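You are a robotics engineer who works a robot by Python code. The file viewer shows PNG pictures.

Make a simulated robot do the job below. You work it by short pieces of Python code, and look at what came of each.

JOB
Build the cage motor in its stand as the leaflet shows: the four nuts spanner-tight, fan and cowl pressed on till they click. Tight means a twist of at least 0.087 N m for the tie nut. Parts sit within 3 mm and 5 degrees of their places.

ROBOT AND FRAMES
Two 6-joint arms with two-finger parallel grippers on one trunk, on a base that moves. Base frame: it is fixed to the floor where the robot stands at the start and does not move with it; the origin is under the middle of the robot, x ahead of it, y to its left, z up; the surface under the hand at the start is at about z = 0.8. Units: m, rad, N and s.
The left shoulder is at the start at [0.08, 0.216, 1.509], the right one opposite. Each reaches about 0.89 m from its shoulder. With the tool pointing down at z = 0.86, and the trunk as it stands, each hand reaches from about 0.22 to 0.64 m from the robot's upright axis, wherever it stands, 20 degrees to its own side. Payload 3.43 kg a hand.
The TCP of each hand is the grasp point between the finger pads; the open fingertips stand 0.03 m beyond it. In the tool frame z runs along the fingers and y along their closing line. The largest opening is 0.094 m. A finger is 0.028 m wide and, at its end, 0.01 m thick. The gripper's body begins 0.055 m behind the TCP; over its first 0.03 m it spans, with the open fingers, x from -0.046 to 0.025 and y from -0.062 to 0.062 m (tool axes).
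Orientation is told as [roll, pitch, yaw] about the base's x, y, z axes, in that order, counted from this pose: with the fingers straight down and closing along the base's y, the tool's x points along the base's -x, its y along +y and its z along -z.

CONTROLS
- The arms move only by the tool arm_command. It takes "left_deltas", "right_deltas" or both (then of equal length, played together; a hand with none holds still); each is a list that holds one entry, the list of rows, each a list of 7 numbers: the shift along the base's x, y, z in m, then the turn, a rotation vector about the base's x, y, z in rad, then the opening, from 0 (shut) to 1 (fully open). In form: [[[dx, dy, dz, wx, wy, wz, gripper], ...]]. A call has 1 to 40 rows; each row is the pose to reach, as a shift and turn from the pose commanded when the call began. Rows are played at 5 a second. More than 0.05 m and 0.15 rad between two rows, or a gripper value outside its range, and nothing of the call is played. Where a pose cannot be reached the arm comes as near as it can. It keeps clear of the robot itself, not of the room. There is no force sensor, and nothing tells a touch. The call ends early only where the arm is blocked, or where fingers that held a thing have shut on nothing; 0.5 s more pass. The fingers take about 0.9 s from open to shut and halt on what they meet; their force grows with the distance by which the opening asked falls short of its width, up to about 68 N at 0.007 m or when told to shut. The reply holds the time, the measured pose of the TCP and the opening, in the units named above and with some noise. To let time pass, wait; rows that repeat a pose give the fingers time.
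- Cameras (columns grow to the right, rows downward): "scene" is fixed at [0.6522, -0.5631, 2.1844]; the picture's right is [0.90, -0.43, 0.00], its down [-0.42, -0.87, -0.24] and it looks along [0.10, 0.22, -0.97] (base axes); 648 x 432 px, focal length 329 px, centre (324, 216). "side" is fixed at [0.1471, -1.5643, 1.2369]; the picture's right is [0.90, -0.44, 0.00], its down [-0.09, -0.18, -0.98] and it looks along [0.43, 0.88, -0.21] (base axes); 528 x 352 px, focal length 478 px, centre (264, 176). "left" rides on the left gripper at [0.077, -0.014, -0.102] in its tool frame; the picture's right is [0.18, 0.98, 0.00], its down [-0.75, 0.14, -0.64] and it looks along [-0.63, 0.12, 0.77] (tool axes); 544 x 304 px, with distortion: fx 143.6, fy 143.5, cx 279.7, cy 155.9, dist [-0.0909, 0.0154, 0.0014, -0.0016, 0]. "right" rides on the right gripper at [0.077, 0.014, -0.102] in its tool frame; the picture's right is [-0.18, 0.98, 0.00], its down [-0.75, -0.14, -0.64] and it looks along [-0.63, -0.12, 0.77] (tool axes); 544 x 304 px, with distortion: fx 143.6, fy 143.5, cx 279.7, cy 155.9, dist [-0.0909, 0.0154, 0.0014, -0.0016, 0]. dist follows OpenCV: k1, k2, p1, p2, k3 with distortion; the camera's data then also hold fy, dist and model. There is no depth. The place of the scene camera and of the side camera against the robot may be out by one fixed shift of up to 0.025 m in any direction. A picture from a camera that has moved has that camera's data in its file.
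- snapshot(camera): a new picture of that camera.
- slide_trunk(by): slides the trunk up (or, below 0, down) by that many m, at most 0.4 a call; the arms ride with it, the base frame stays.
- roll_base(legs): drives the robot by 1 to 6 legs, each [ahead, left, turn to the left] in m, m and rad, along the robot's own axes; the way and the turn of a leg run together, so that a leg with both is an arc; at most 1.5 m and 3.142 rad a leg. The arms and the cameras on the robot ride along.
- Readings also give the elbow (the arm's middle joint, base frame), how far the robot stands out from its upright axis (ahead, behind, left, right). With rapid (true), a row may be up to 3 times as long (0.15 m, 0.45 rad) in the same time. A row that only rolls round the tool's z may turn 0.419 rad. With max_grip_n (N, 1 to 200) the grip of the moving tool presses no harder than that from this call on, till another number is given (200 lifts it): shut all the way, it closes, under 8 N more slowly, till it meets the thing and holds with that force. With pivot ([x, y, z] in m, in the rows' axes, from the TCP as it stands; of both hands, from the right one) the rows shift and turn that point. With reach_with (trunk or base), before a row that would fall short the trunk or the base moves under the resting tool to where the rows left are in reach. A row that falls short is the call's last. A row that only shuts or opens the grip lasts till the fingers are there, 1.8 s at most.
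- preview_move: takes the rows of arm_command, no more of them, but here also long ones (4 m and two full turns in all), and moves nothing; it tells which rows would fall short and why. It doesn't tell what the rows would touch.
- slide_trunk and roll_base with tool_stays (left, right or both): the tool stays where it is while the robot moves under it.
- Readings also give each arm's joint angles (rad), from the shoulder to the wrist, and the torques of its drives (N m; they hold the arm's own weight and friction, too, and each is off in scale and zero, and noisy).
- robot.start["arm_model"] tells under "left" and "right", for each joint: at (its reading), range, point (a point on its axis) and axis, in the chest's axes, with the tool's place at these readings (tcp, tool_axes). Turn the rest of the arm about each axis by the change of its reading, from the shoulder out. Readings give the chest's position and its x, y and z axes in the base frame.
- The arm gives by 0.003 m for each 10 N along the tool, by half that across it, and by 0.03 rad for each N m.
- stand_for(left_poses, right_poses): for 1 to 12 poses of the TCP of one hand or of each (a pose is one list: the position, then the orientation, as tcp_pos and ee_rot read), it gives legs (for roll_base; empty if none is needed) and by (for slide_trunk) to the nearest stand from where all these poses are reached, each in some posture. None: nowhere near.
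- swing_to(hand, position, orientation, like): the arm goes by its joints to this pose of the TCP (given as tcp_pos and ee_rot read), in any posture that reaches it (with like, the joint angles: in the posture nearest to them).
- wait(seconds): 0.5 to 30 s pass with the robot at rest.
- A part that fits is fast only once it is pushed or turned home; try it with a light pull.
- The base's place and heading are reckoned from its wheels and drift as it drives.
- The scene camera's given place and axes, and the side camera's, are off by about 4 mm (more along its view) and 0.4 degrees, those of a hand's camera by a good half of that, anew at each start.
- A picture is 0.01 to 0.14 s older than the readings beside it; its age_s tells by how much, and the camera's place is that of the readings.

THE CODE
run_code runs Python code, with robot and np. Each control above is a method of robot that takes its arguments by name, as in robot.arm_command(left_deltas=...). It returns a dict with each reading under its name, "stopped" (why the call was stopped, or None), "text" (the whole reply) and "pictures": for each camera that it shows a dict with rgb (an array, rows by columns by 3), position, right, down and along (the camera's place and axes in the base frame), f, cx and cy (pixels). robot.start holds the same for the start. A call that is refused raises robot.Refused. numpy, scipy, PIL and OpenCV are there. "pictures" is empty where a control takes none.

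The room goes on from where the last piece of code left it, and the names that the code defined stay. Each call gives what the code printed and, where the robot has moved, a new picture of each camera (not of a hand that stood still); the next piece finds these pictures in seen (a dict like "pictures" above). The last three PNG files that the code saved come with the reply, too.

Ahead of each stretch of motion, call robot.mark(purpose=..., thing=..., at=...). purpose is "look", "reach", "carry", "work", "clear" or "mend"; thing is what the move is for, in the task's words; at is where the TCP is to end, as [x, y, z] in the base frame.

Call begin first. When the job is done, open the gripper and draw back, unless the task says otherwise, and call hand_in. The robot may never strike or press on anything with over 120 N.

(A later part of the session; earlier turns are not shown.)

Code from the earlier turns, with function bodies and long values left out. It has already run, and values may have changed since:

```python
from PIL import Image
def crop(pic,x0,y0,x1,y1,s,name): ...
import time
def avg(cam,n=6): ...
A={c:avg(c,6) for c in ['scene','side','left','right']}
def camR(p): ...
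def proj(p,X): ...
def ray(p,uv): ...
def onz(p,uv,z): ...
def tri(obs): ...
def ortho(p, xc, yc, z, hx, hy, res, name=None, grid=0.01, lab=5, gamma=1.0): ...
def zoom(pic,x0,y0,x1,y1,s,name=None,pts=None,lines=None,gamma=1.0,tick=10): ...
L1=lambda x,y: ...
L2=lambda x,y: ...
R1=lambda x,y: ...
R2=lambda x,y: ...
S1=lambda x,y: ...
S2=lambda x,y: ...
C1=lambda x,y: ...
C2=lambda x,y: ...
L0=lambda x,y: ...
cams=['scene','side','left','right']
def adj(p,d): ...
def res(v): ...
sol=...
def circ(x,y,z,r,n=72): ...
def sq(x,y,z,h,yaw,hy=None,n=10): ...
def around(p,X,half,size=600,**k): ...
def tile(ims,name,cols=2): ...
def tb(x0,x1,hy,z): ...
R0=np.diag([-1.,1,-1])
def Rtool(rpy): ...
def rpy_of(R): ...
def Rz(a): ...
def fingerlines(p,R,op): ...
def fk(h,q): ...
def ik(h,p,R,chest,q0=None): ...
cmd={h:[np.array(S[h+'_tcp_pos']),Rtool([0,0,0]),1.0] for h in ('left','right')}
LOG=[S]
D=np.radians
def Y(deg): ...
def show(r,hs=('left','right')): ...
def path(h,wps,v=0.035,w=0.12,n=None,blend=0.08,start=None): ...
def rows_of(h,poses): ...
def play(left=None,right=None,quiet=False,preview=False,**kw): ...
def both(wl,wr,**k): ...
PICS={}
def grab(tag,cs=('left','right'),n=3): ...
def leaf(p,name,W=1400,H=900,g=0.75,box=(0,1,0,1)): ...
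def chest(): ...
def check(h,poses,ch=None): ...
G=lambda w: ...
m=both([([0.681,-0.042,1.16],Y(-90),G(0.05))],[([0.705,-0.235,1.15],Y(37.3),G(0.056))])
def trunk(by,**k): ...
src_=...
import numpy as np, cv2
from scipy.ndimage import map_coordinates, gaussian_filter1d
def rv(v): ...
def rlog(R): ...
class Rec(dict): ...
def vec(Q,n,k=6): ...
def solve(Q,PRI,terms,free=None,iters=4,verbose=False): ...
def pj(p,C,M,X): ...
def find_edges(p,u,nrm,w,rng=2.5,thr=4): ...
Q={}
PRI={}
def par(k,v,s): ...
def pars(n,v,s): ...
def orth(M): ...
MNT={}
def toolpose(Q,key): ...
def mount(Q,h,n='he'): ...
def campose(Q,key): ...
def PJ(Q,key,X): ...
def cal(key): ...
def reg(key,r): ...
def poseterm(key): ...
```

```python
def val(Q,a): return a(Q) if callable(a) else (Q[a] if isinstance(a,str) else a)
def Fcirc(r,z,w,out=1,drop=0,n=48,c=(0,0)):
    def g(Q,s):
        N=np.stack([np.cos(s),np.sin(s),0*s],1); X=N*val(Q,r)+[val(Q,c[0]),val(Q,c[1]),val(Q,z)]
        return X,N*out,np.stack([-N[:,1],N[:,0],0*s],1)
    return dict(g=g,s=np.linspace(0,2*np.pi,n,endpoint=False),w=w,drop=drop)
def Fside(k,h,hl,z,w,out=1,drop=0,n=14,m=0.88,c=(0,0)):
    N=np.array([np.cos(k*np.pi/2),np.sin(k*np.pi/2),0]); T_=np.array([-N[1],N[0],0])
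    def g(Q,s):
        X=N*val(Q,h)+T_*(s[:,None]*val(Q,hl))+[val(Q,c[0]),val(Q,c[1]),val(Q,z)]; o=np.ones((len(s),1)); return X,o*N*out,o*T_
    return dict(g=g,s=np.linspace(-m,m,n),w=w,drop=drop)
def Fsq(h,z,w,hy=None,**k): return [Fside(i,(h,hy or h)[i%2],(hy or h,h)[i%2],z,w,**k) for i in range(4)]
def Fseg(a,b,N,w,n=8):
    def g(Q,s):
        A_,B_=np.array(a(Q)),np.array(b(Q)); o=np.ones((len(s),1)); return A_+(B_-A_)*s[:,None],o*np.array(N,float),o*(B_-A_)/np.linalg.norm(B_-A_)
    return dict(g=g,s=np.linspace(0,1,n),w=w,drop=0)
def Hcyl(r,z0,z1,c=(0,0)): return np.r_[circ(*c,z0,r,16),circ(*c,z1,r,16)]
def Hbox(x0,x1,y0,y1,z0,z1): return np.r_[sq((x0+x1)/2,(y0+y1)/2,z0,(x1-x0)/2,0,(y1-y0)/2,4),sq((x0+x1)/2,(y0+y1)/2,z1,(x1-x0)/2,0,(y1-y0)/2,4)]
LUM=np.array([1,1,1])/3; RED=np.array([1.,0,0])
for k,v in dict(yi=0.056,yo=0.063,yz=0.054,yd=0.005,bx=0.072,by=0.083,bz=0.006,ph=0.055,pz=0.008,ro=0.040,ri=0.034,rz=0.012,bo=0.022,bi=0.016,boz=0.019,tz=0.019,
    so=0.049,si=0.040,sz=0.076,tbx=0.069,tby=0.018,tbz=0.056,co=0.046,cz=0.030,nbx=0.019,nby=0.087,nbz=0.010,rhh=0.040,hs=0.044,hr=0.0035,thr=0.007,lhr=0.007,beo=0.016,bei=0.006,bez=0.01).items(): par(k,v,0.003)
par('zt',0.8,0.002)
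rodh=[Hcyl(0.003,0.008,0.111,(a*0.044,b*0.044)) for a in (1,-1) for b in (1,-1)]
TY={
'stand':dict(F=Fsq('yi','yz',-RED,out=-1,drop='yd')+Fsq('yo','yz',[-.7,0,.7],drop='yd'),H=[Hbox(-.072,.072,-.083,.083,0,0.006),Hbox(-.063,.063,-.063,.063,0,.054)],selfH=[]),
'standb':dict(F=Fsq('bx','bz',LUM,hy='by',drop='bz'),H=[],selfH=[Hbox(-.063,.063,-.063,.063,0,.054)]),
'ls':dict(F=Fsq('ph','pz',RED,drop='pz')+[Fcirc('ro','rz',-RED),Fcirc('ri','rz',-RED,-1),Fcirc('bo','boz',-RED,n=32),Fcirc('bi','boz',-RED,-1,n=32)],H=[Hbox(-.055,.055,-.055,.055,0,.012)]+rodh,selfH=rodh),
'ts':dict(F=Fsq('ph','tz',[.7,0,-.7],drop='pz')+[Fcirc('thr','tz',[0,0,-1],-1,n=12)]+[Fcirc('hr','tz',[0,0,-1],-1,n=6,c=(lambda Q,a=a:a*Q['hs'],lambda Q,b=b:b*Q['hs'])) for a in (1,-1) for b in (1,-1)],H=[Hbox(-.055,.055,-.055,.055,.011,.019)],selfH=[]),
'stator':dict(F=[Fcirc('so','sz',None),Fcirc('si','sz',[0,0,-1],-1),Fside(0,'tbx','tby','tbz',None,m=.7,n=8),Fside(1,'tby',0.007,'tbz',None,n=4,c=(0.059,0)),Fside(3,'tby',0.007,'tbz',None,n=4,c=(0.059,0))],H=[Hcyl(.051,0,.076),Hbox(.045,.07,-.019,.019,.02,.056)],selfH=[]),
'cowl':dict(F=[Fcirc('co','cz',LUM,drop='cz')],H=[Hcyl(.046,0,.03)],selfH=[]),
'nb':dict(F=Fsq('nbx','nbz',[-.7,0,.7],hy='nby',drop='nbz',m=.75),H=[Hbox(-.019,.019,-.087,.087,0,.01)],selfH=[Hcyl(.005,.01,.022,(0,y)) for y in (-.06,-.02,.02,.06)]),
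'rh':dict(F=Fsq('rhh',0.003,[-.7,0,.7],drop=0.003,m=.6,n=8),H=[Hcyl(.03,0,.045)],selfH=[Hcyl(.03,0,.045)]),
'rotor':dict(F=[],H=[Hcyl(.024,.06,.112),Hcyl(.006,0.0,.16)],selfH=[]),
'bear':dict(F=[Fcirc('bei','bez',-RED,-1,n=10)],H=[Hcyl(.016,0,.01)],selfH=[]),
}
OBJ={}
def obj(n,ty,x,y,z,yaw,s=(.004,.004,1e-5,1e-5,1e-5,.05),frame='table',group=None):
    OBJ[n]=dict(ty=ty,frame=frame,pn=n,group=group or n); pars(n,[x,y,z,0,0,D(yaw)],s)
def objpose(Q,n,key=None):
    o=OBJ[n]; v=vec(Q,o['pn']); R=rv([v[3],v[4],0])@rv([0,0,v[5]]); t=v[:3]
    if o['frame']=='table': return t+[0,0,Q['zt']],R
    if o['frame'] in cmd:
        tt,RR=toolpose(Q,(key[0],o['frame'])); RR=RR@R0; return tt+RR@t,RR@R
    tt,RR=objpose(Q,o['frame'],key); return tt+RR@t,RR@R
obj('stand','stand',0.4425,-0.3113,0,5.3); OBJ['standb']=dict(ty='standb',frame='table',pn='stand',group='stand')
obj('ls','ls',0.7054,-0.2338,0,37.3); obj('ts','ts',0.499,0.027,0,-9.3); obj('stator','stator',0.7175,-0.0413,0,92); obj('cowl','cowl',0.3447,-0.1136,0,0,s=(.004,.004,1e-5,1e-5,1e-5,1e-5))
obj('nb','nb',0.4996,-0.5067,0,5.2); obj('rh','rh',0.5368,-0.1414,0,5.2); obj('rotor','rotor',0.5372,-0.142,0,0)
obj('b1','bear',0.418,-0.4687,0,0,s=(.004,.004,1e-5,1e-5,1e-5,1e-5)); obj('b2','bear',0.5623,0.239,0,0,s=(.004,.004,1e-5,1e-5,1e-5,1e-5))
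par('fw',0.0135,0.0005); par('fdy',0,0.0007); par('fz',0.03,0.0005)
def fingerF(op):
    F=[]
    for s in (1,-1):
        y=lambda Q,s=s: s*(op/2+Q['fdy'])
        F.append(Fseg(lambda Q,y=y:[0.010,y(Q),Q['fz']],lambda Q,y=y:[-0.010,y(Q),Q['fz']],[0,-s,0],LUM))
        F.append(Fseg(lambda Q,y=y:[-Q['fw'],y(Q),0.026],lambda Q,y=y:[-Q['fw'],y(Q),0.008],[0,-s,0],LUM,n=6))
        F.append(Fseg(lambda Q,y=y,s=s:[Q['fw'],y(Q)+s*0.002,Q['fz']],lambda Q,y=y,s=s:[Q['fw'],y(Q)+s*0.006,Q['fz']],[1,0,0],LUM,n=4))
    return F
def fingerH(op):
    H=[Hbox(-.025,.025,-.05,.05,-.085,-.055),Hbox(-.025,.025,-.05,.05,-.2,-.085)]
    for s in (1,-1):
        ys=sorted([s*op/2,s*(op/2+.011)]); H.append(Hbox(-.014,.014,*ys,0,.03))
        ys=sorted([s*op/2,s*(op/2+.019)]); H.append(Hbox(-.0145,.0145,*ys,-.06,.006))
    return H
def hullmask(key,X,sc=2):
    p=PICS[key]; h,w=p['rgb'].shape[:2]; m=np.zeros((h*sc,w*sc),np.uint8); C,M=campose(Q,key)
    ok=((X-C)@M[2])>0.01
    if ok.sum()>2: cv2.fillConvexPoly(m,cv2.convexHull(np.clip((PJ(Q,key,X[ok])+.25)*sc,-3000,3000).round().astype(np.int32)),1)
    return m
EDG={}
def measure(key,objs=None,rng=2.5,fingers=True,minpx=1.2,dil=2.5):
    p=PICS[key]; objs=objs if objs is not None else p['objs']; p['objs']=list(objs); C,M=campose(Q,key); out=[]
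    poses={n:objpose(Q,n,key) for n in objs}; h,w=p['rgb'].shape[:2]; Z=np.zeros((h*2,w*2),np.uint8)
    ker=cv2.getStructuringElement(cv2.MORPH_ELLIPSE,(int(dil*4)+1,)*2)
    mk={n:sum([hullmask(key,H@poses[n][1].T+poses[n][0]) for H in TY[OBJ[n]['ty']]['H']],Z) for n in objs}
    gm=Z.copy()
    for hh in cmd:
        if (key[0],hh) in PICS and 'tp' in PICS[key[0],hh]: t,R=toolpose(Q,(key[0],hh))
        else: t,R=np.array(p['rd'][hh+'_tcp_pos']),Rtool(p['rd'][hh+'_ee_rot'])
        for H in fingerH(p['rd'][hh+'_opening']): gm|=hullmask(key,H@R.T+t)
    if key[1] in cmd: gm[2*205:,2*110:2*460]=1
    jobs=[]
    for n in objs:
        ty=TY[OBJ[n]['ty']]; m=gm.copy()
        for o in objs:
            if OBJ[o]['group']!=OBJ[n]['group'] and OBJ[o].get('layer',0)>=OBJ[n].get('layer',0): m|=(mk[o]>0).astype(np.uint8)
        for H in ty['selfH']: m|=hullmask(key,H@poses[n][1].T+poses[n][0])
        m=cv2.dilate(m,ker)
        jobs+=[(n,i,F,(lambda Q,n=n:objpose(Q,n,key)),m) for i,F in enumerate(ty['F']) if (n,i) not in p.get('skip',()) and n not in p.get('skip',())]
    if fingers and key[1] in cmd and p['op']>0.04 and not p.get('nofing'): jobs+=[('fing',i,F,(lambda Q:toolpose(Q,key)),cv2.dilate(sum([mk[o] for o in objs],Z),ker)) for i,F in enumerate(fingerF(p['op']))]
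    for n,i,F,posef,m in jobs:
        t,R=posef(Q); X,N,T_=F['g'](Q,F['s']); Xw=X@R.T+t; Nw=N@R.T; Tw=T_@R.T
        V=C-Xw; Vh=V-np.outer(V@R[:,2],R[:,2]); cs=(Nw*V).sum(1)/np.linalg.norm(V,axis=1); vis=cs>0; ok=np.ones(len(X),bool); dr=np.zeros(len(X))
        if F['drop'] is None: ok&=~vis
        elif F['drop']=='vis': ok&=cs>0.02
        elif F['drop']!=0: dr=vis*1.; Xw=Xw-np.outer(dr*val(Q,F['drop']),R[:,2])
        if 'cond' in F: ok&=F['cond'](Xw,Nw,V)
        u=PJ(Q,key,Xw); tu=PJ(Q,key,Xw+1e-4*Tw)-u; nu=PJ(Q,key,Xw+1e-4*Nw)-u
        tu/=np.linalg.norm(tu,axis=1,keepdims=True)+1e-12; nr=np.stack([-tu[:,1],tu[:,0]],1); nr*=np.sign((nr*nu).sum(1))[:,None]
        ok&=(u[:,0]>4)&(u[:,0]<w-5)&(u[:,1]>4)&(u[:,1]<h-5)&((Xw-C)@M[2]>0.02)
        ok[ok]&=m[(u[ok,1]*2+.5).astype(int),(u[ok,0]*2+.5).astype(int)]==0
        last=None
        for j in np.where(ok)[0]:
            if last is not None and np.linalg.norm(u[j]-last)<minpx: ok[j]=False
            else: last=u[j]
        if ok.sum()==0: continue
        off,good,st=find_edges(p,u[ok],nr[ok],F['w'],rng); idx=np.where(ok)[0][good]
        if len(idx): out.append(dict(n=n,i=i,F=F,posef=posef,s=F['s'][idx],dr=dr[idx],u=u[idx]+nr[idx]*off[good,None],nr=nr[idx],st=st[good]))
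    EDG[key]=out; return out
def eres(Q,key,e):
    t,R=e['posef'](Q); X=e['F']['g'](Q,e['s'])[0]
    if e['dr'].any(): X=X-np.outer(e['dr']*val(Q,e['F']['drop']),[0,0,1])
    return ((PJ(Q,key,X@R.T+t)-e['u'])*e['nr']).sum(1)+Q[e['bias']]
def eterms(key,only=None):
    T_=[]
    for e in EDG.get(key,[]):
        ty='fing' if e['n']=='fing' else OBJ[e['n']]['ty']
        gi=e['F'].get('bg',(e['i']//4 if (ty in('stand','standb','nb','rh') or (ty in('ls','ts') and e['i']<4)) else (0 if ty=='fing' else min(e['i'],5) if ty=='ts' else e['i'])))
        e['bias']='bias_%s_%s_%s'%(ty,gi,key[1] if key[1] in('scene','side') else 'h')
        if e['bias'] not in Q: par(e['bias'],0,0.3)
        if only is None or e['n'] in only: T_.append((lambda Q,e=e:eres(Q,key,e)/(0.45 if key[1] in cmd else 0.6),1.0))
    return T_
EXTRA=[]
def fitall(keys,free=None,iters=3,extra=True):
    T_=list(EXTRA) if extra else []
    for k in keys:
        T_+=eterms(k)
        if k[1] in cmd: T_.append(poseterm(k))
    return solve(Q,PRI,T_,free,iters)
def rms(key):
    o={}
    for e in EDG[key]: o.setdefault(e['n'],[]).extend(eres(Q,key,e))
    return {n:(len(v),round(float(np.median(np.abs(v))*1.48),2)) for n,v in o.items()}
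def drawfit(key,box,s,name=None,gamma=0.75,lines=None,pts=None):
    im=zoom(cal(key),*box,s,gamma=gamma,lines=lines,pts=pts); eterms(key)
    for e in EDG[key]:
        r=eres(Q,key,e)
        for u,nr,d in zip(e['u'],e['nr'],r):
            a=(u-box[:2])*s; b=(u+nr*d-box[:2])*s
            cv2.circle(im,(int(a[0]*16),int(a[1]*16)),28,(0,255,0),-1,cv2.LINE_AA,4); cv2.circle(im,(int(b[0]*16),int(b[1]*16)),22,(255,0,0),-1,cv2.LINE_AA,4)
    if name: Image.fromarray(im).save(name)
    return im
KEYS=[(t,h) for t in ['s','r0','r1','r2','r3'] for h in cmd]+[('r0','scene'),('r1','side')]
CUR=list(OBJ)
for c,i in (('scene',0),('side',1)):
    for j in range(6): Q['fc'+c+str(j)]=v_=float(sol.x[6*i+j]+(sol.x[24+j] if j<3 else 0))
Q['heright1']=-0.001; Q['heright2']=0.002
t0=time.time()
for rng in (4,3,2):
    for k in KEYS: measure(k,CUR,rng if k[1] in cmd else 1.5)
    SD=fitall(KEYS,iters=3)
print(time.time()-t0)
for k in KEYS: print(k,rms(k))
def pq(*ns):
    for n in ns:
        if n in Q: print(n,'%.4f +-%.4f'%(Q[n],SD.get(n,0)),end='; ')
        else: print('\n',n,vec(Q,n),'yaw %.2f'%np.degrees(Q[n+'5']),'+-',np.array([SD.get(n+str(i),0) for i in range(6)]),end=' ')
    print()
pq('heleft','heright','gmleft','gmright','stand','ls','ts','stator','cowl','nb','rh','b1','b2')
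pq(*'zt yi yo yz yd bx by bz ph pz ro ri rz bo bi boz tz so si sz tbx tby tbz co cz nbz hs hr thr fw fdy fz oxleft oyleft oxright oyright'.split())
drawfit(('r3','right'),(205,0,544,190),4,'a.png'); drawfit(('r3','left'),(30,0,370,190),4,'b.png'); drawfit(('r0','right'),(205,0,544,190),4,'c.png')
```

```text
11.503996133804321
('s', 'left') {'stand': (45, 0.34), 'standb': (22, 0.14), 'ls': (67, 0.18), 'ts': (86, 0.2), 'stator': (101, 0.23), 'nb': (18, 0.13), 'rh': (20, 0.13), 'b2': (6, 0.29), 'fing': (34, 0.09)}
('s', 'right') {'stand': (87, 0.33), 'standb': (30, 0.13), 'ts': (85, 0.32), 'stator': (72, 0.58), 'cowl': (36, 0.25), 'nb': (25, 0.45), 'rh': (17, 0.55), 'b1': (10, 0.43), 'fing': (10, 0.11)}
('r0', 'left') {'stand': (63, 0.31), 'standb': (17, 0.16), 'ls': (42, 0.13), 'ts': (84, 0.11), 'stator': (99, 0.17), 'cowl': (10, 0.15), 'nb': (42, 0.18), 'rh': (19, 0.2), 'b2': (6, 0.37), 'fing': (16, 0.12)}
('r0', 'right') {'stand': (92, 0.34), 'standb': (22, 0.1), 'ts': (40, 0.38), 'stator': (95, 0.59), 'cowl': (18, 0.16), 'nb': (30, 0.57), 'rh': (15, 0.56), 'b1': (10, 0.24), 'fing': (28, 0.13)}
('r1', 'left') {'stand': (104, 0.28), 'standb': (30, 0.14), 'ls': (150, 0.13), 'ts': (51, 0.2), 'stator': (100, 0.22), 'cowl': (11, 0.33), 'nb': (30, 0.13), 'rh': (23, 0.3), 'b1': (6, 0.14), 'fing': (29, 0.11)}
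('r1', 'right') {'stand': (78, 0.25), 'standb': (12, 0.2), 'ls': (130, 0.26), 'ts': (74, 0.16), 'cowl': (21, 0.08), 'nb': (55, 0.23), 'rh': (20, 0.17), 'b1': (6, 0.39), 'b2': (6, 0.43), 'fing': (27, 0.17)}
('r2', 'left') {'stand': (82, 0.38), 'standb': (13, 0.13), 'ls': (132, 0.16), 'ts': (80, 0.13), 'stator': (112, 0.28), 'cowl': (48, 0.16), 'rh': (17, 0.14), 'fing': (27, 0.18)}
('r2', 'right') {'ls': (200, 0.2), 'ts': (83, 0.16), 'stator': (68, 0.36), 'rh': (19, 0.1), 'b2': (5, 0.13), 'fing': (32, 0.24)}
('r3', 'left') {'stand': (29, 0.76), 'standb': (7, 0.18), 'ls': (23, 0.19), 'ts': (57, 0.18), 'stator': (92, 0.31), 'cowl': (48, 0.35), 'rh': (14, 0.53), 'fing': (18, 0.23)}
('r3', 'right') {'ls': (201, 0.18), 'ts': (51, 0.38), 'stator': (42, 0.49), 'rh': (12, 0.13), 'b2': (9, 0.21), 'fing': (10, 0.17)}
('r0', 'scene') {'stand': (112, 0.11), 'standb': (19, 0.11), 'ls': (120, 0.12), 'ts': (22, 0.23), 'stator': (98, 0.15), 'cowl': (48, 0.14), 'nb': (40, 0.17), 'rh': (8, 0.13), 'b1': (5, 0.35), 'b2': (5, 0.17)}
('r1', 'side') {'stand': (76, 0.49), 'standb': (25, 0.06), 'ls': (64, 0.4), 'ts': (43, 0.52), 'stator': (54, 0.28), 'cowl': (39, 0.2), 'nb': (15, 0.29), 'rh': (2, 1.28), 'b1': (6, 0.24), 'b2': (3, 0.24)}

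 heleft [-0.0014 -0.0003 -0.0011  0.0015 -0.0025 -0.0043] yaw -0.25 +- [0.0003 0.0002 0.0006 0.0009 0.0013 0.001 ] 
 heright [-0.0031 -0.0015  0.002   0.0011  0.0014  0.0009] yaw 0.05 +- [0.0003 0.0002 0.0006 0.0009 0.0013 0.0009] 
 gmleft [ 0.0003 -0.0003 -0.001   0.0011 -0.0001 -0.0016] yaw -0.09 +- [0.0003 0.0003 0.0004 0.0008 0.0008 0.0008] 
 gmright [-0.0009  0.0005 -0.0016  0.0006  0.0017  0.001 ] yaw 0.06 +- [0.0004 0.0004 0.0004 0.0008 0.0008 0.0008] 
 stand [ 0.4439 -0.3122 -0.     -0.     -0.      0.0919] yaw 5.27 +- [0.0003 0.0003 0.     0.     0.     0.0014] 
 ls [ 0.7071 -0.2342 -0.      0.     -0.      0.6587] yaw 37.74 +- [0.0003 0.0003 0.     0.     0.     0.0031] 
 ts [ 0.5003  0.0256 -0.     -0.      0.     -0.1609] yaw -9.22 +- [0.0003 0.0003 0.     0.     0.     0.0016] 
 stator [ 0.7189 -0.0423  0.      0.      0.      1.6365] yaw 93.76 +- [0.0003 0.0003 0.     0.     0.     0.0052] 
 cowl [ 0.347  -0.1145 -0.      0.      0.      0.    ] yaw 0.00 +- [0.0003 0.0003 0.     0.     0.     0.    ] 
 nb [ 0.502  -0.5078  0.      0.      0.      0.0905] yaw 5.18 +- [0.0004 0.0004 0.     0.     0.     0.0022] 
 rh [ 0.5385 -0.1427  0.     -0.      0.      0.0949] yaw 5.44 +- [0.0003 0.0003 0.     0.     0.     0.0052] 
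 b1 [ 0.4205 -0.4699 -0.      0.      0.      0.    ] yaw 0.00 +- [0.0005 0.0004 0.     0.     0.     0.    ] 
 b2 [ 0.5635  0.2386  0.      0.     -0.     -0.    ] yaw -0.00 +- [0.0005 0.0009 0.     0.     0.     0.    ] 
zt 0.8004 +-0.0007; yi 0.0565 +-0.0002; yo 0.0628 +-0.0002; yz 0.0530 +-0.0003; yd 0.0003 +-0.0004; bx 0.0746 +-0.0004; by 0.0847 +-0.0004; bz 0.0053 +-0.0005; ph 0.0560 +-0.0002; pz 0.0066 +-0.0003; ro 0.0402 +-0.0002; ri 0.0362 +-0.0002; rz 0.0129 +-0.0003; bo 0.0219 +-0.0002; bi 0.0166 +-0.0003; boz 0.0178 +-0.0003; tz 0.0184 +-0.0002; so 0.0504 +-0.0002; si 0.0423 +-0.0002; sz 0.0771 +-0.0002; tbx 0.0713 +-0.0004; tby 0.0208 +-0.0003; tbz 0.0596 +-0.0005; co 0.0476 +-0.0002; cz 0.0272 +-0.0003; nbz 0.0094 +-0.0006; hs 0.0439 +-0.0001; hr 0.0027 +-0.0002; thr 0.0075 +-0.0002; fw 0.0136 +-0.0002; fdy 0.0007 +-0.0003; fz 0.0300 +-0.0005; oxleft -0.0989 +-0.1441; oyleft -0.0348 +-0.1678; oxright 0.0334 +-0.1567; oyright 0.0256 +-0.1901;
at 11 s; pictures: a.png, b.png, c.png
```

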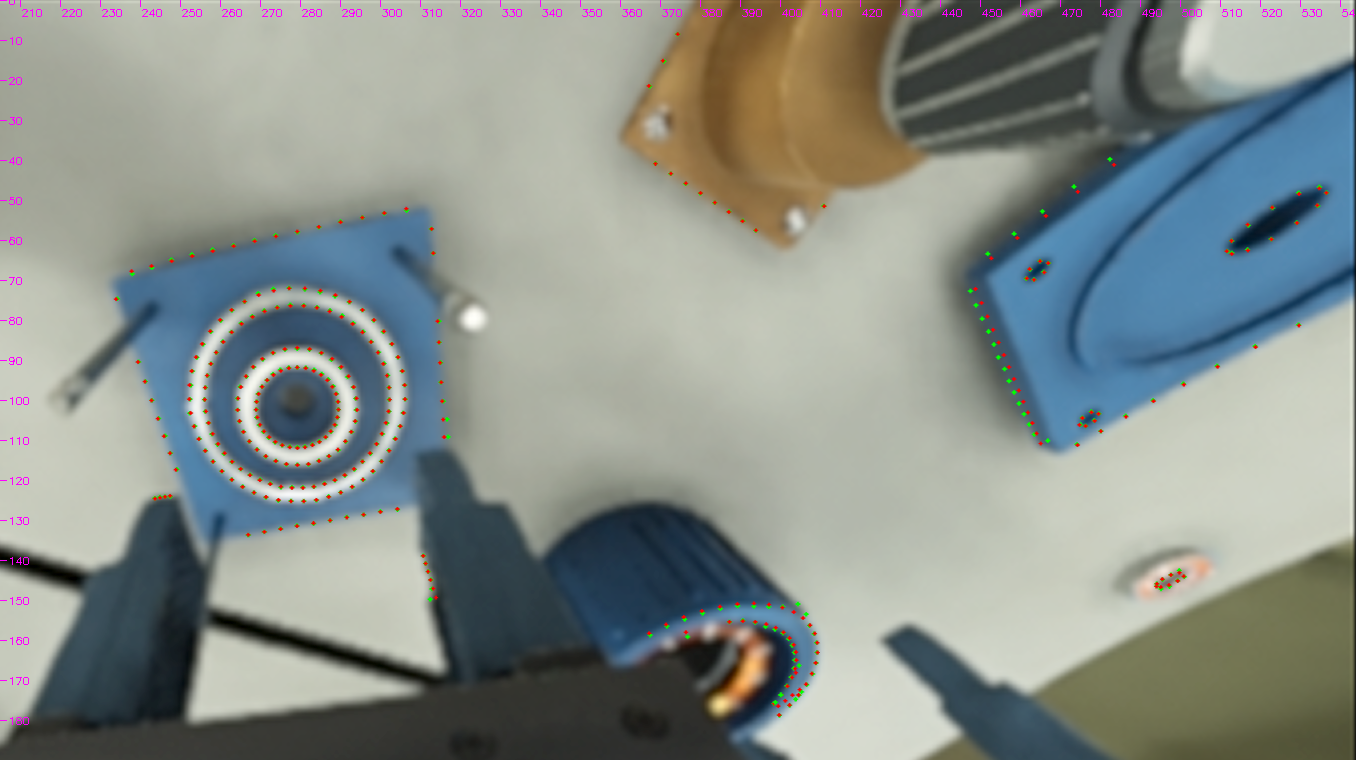

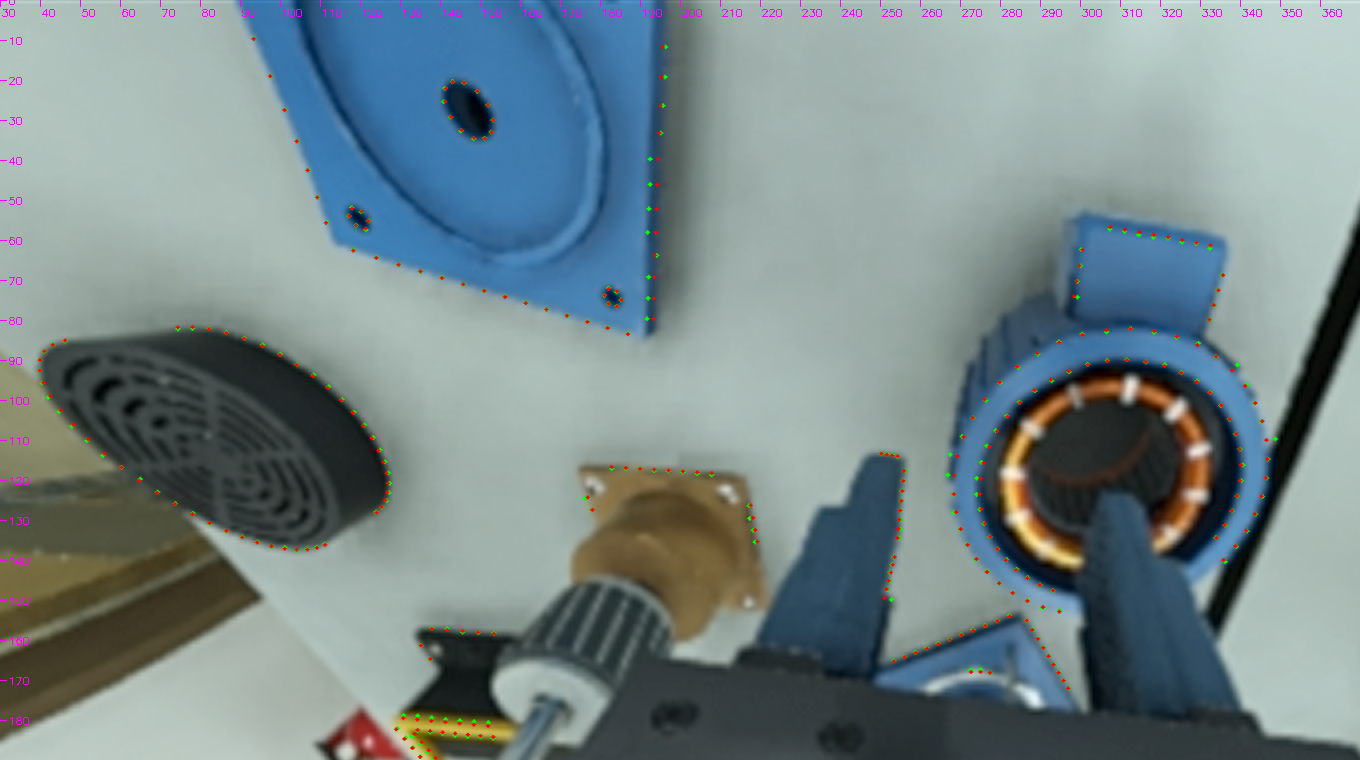

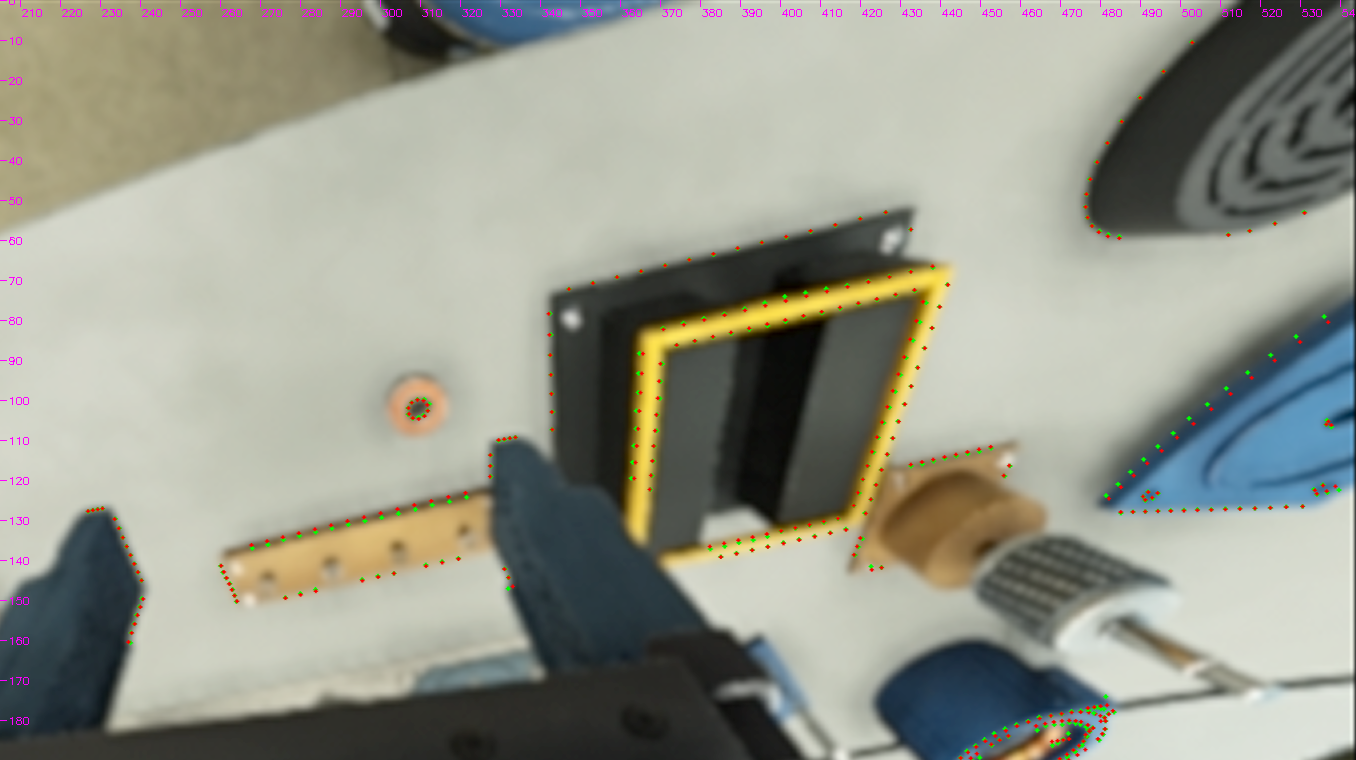

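```python
TY['stand']['F']=Fsq('yi','yz',-RED,out=-1,drop=None)+Fsq('yo','yz',[-.7,0,.7],drop=None)
TY['ts']['F'][:4]=Fsq('ph','tz',[.7,0,-.7],drop=None)
TY['nb']['F']=Fsq('nbx','nbz',[-.7,0,.7],hy='nby',drop=None,m=.75)
steep=lambda X,N,V:V[:,2]/np.linalg.norm(V,axis=1)>0.6
for F in TY['stator']['F']+TY['ls']['F'][4:]+TY['bear']['F']: F['cond']=steep
for rng in (2,1.5):
    for k in KEYS: measure(k,CUR,rng if k[1] in cmd else 1.5)
    SD=fitall(KEYS,iters=3)
pq('heleft','heright','stand','ls','ts','stator','cowl')
pq(*'zt yi yo yz bx by bz ph pz ro ri rz bo bi boz tz so si sz co cz nbz hs hr thr fw fdy fz'.split())
OFS={}
def sync(key):
    h=key[1]; t,R=toolpose(Q,key); c=PICS[key]['rd']['cmd'][h]
    OFS[h]=c[0]-t; print(key,'tool',t,np.degrees(rpy_of(R)),'cmd-actual mm',OFS[h]*1000,'deg',np.degrees(rlog(c[1]@R.T)))
    return t,R
for t in ('r1','r2','r3'):
    for h in cmd: sync((t,h))
ls=objpose(Q,'ls')[0]; st=objpose(Q,'stator')[0]; ya=np.degrees(Q['stator5'])-180
pl=st-0.0364*Y(ya)[:,1]+[0,0,0.057]; pr=ls+[0,0,0.0142+0.03]
m=both([(pl+OFS['left']+[0,0,0.055],Y(ya),None),(pl+OFS['left'],None,None)],[(pr+OFS['right']+[0,0,0.05],Y(np.degrees(Q['ls5'])),None),(pr+OFS['right'],None,G(0.051))],v=0.018)
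for h in m: check(h,m[h])
r=play(**m)
def look(tag,cs=('left','right'),n=3,objs=None):
    grab(tag,cs,n)
    for c in cs: reg((tag,c),LOG[-1]); PICS[tag,c]['objs']=list(CUR if objs is None else objs)
def locate(key,free=(),rngs=(3,2,1.5),keys=None):
    fr=set(free); ks=keys or [key]
    for k in ks:
        if k[1] in cmd: fr|={'T'+k[0]+k[1]+str(i) for i in range(6)}
    for rng in rngs:
        for k in ks: measure(k,None,rng)
        sd=fitall(ks,fr,extra=False)
    SD.update(sd)
    for k in ks: print(k,rms(k))
def P6(n,idx=range(6)): return [n+str(i) for i in idx]
look('g1')
for h in cmd: locate(('g1',h)); sync(('g1',h))
print(pl,pr)
drawfit(('g1','right'),(180,20,400,190),6,'a.png'); drawfit(('g1','left'),(190,20,410,190),6,'b.png')
```

```text
heleft [-0.0014 -0.0003 -0.0011  0.0014 -0.0023 -0.0042] yaw -0.24 +- [0.0003 0.0002 0.0006 0.001  0.0014 0.001 ] 
 heright [-0.003  -0.0014  0.0019  0.0016  0.0014  0.0011] yaw 0.07 +- [0.0003 0.0002 0.0006 0.001  0.0015 0.001 ] 
 stand [ 0.444  -0.3122  0.     -0.     -0.      0.0917] yaw 5.25 +- [0.0003 0.0003 0.     0.     0.     0.0015] 
 ls [ 0.7073 -0.2343 -0.      0.     -0.      0.6591] yaw 37.76 +- [0.0003 0.0003 0.     0.     0.     0.0031] 
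 ts [ 0.5003  0.0257 -0.     -0.      0.     -0.1605] yaw -9.20 +- [0.0003 0.0003 0.     0.     0.     0.0017] 
 stator [ 0.7189 -0.0422  0.      0.      0.      1.6341] yaw 93.63 +- [0.0003 0.0003 0.     0.     0.     0.0057] 
 cowl [ 0.3471 -0.1144 -0.      0.      0.      0.    ] yaw 0.00 +- [0.0004 0.0003 0.     0.     0.     0.    ] 
zt 0.8000 +-0.0007; yi 0.0563 +-0.0003; yo 0.0624 +-0.0003; yz 0.0543 +-0.0003; bx 0.0744 +-0.0004; by 0.0846 +-0.0004; bz 0.0059 +-0.0006; ph 0.0560 +-0.0002; pz 0.0067 +-0.0006; ro 0.0403 +-0.0002; ri 0.0362 +-0.0002; rz 0.0131 +-0.0003; bo 0.0219 +-0.0002; bi 0.0166 +-0.0003; boz 0.0179 +-0.0004; tz 0.0184 +-0.0002; so 0.0501 +-0.0002; si 0.0424 +-0.0002; sz 0.0776 +-0.0003; co 0.0476 +-0.0002; cz 0.0276 +-0.0003; nbz 0.0098 +-0.0006; hs 0.0440 +-0.0001; hr 0.0027 +-0.0002; thr 0.0075 +-0.0002; fw 0.0136 +-0.0002; fdy 0.0007 +-0.0003; fz 0.0300 +-0.0005; 
('r1', 'left') tool [ 0.6002 -0.0727  1.1097] [ -0.031    0.1205 -45.2341] cmd-actual mm [-0.1794 -2.2973  0.26  ] deg [-0.0635 -0.1071  0.2341]
('r1', 'right') tool [ 0.5397 -0.3826  1.0552] [-0.2531 -0.0626 19.8372] cmd-actual mm [ 0.3403 -2.4316 -0.222 ] deg [0.2167 0.1451 0.163 ]
('r2', 'left') tool [ 0.6817 -0.0399  1.1591] [  0.0251   0.1297 -89.8921] cmd-actual mm [-0.6967 -2.081   0.8832] deg [-0.1298  0.0249 -0.1078]
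('r2', 'right') tool [ 0.7052 -0.2331  1.1524] [ 0.1676 -0.1075 37.1211] cmd-actual mm [-0.199  -1.8961 -2.437 ] deg [-0.1985 -0.0157  0.1787]
('r3', 'left') tool [ 0.6813 -0.0402  0.9407] [ -0.0035   0.101  -89.8735] cmd-actual mm [-0.3221 -1.8086 -0.7281] deg [-0.101  -0.0036 -0.1265]
('r3', 'right') tool [ 0.7061 -0.2337  0.9329] [ 0.2007 -0.1241 37.137 ] cmd-actual mm [-1.0867 -1.2699 -2.934 ] deg [-0.2349 -0.0226  0.1628]
left rows 7 max err 0.0 min margin 0.17 at 0 min elbow 0.7 last q [-0.2612  0.8921  0.      0.7019  0.     -1.5941 -1.2462]
right rows 7 max err 0.0 min margin 0.235 at 0 min elbow 0.51 last q [-0.1284  0.9668  0.      0.5057  0.0002 -1.4727 -0.5306]
left t=12.4 pos [0.6826, -0.0441, 0.8578] cmd [ 0.6822 -0.0463  0.8563] rot [-0.002, 0.004, -1.51] open 0.049 
   q [-0.262, 0.897, 0.0, 0.7, -0.002, -1.599, -1.248] tau [1.53, 21.63, -0.61, 6.14, -0.4, 0.08, 0.07]
right t=12.4 pos [0.7067, -0.235, 0.8449] cmd [ 0.7062 -0.2356  0.8413] rot [-0.002, -0.002, 0.66] open 0.0516 
   q [-0.126, 0.963, 0.0, 0.527, 0.0, -1.487, -0.534] tau [-0.95, 21.39, 0.22, 7.37, 0.37, -0.44, 0.0]
chest [-0.0002, -0.0979, 1.2895] [-0.62, 0.22]
('g1', 'left') {'stand': (2, 0.13), 'standb': (7, 0.11), 'ts': (19, 0.12), 'stator': (56, 0.45), 'cowl': (19, 0.41), 'rh': (15, 1.1), 'fing': (17, 0.28)}
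('g1', 'left') tool [ 0.6822 -0.0444  0.8568] [ -0.1909   0.2044 -86.5559] cmd-actual mm [ 0.0454 -1.9768 -0.5126] deg [-0.1922 -0.2031  0.1846]
('g1', 'right') {'ls': (154, 0.26), 'rh': (11, 0.38)}
('g1', 'right') tool [ 0.7071 -0.235   0.8446] [-0.1428 -0.1457 37.8601] cmd-actual mm [-0.869  -0.618  -3.2489] deg [ 0.0234  0.2027 -0.0969]
[ 0.6826 -0.0445  0.857 ] [ 0.7073 -0.2343  0.8442]
at 12 s; pictures: scene, right, left, side, a.png, b.png
```

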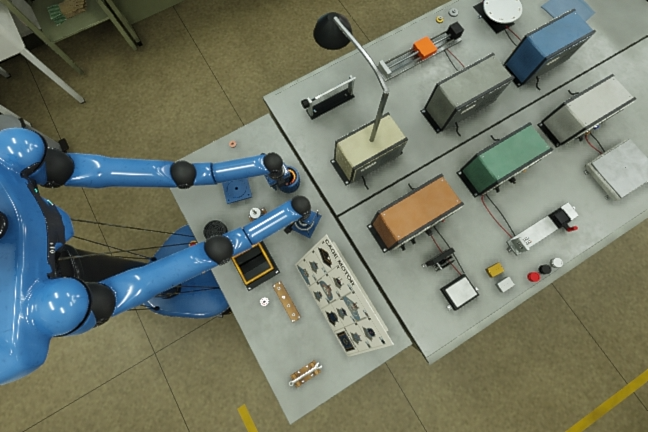

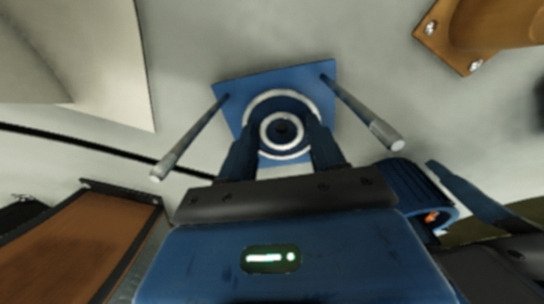

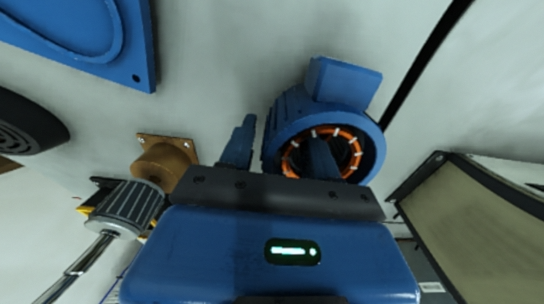

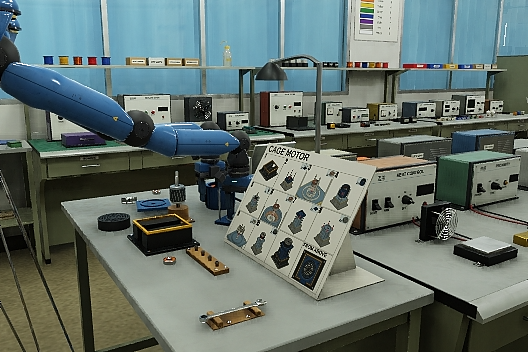

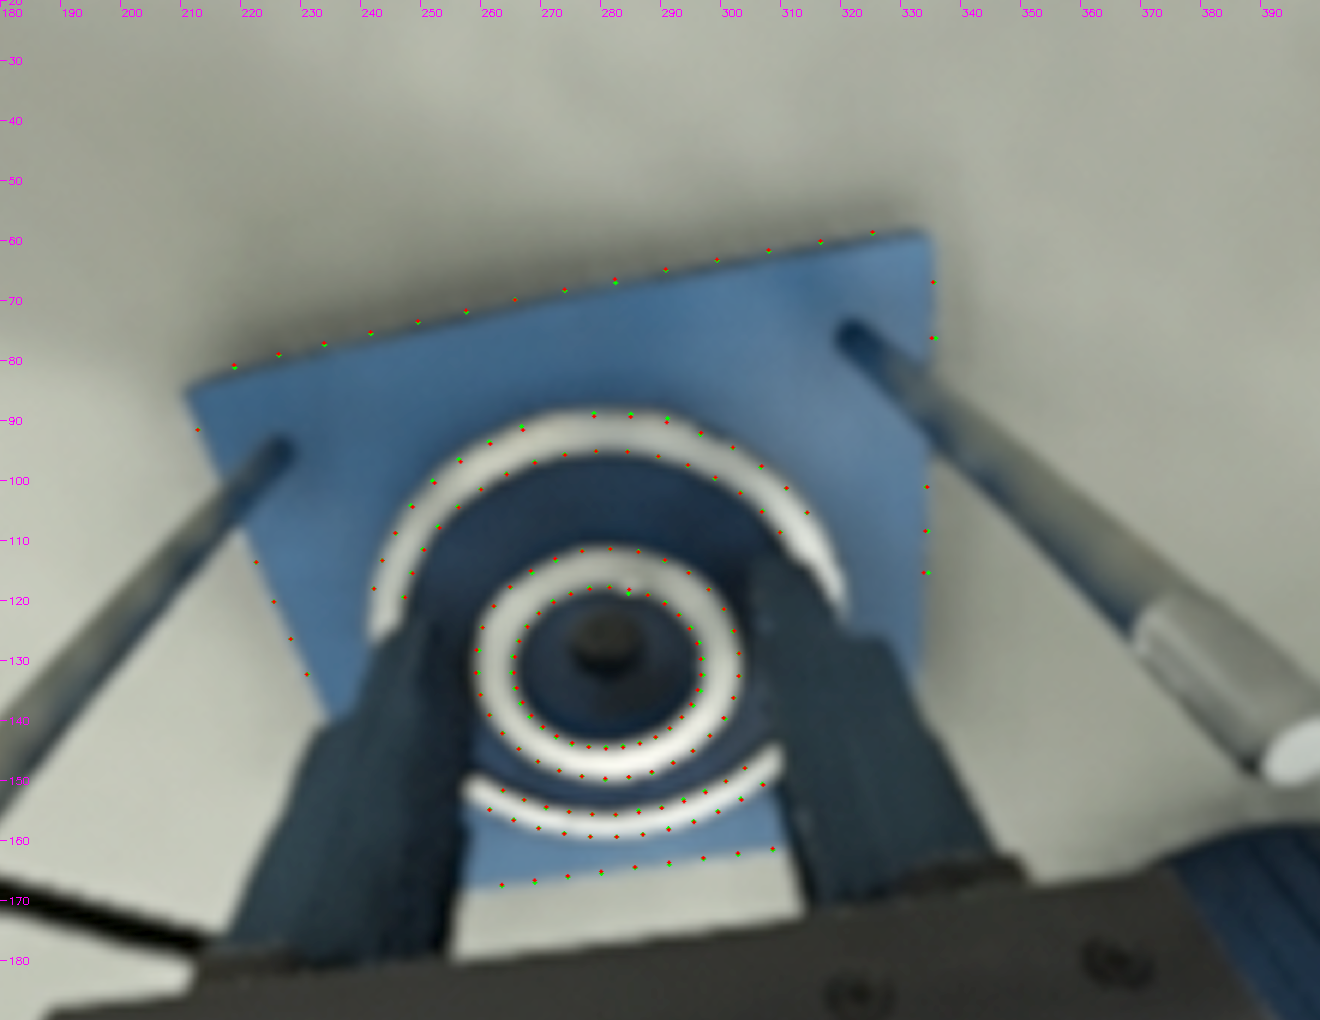

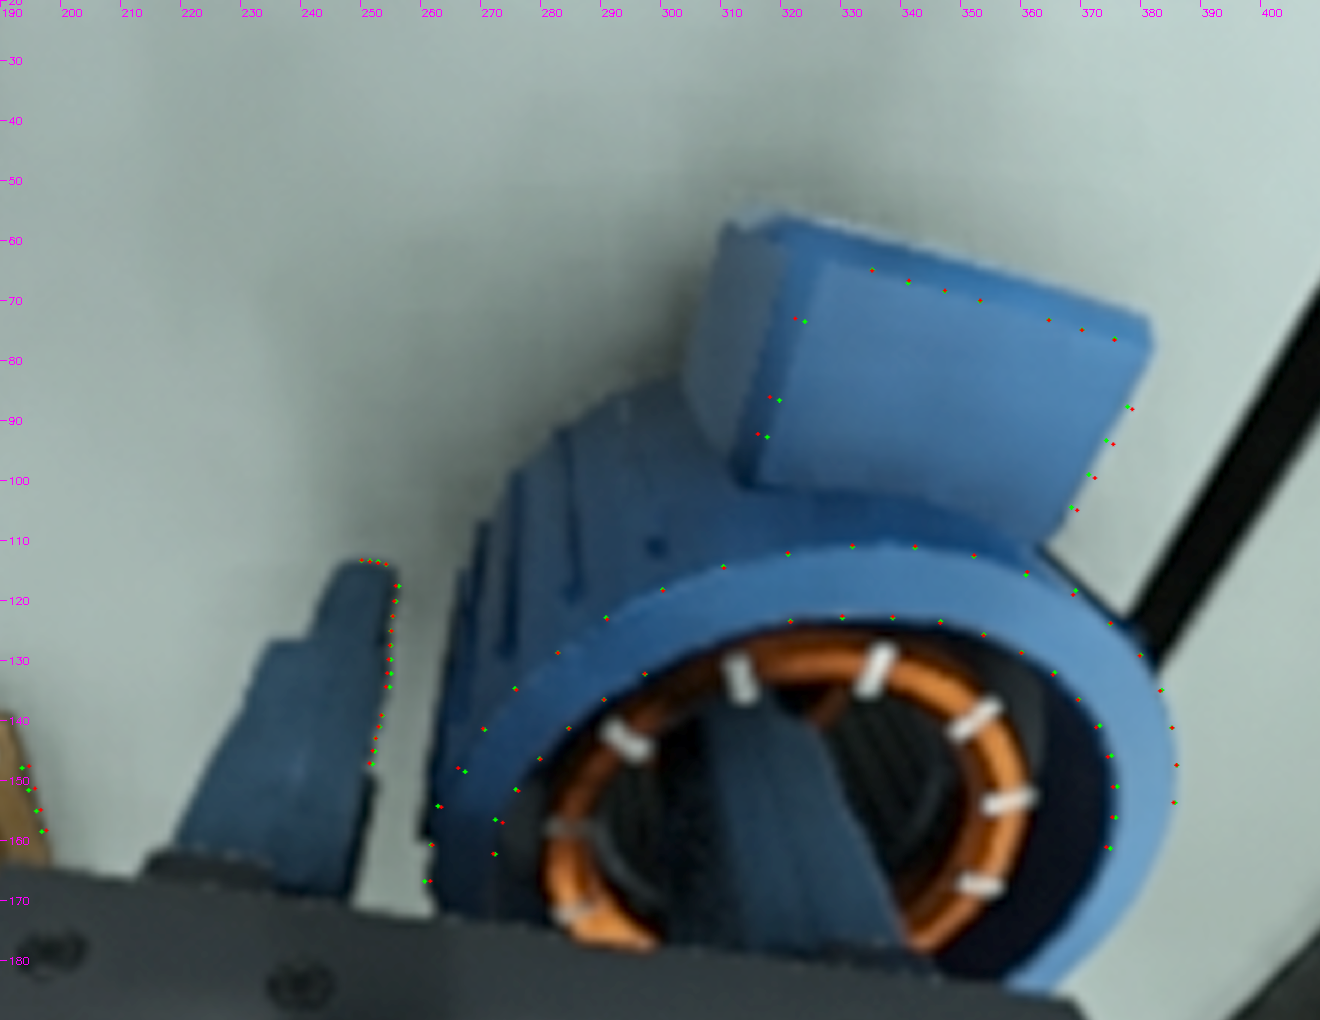

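```python
def hold(h,g,n=1): return [(cmd[h][0].copy(),cmd[h][1],g)]*n
r=play(left=hold('left',0.0),right=hold('right',G(0.039)))
look('g2')
zoom(cal(('g2','right')),180,20,400,190,6,'a.png',gamma=.75); zoom(cal(('g2','left')),190,20,410,190,6,'b.png',gamma=.75)
```

```text
left t=13.7 pos [0.683, -0.0439, 0.858] cmd [ 0.6822 -0.0463  0.8563] rot [0.002, 0.003, -1.507] open 0.0296 
   q [-0.262, 0.894, 0.0, 0.705, -0.003, -1.599, -1.243] tau [0.43, 21.19, -0.46, 5.35, -0.05, 0.03, -0.1]
right t=13.7 pos [0.7066, -0.2348, 0.8449] cmd [ 0.7062 -0.2356  0.8413] rot [-0.002, -0.004, 0.66] open 0.0436 
   q [-0.126, 0.958, 0.0, 0.536, 0.0, -1.491, -0.534] tau [-1.46, 20.14, 0.41, 7.57, 0.31, -0.32, 0.0]
chest [-0.0001, -0.0979, 1.2894] [-0.62, 0.22]
at 14 s; pictures: scene, right, left, side, a.png, b.png
```

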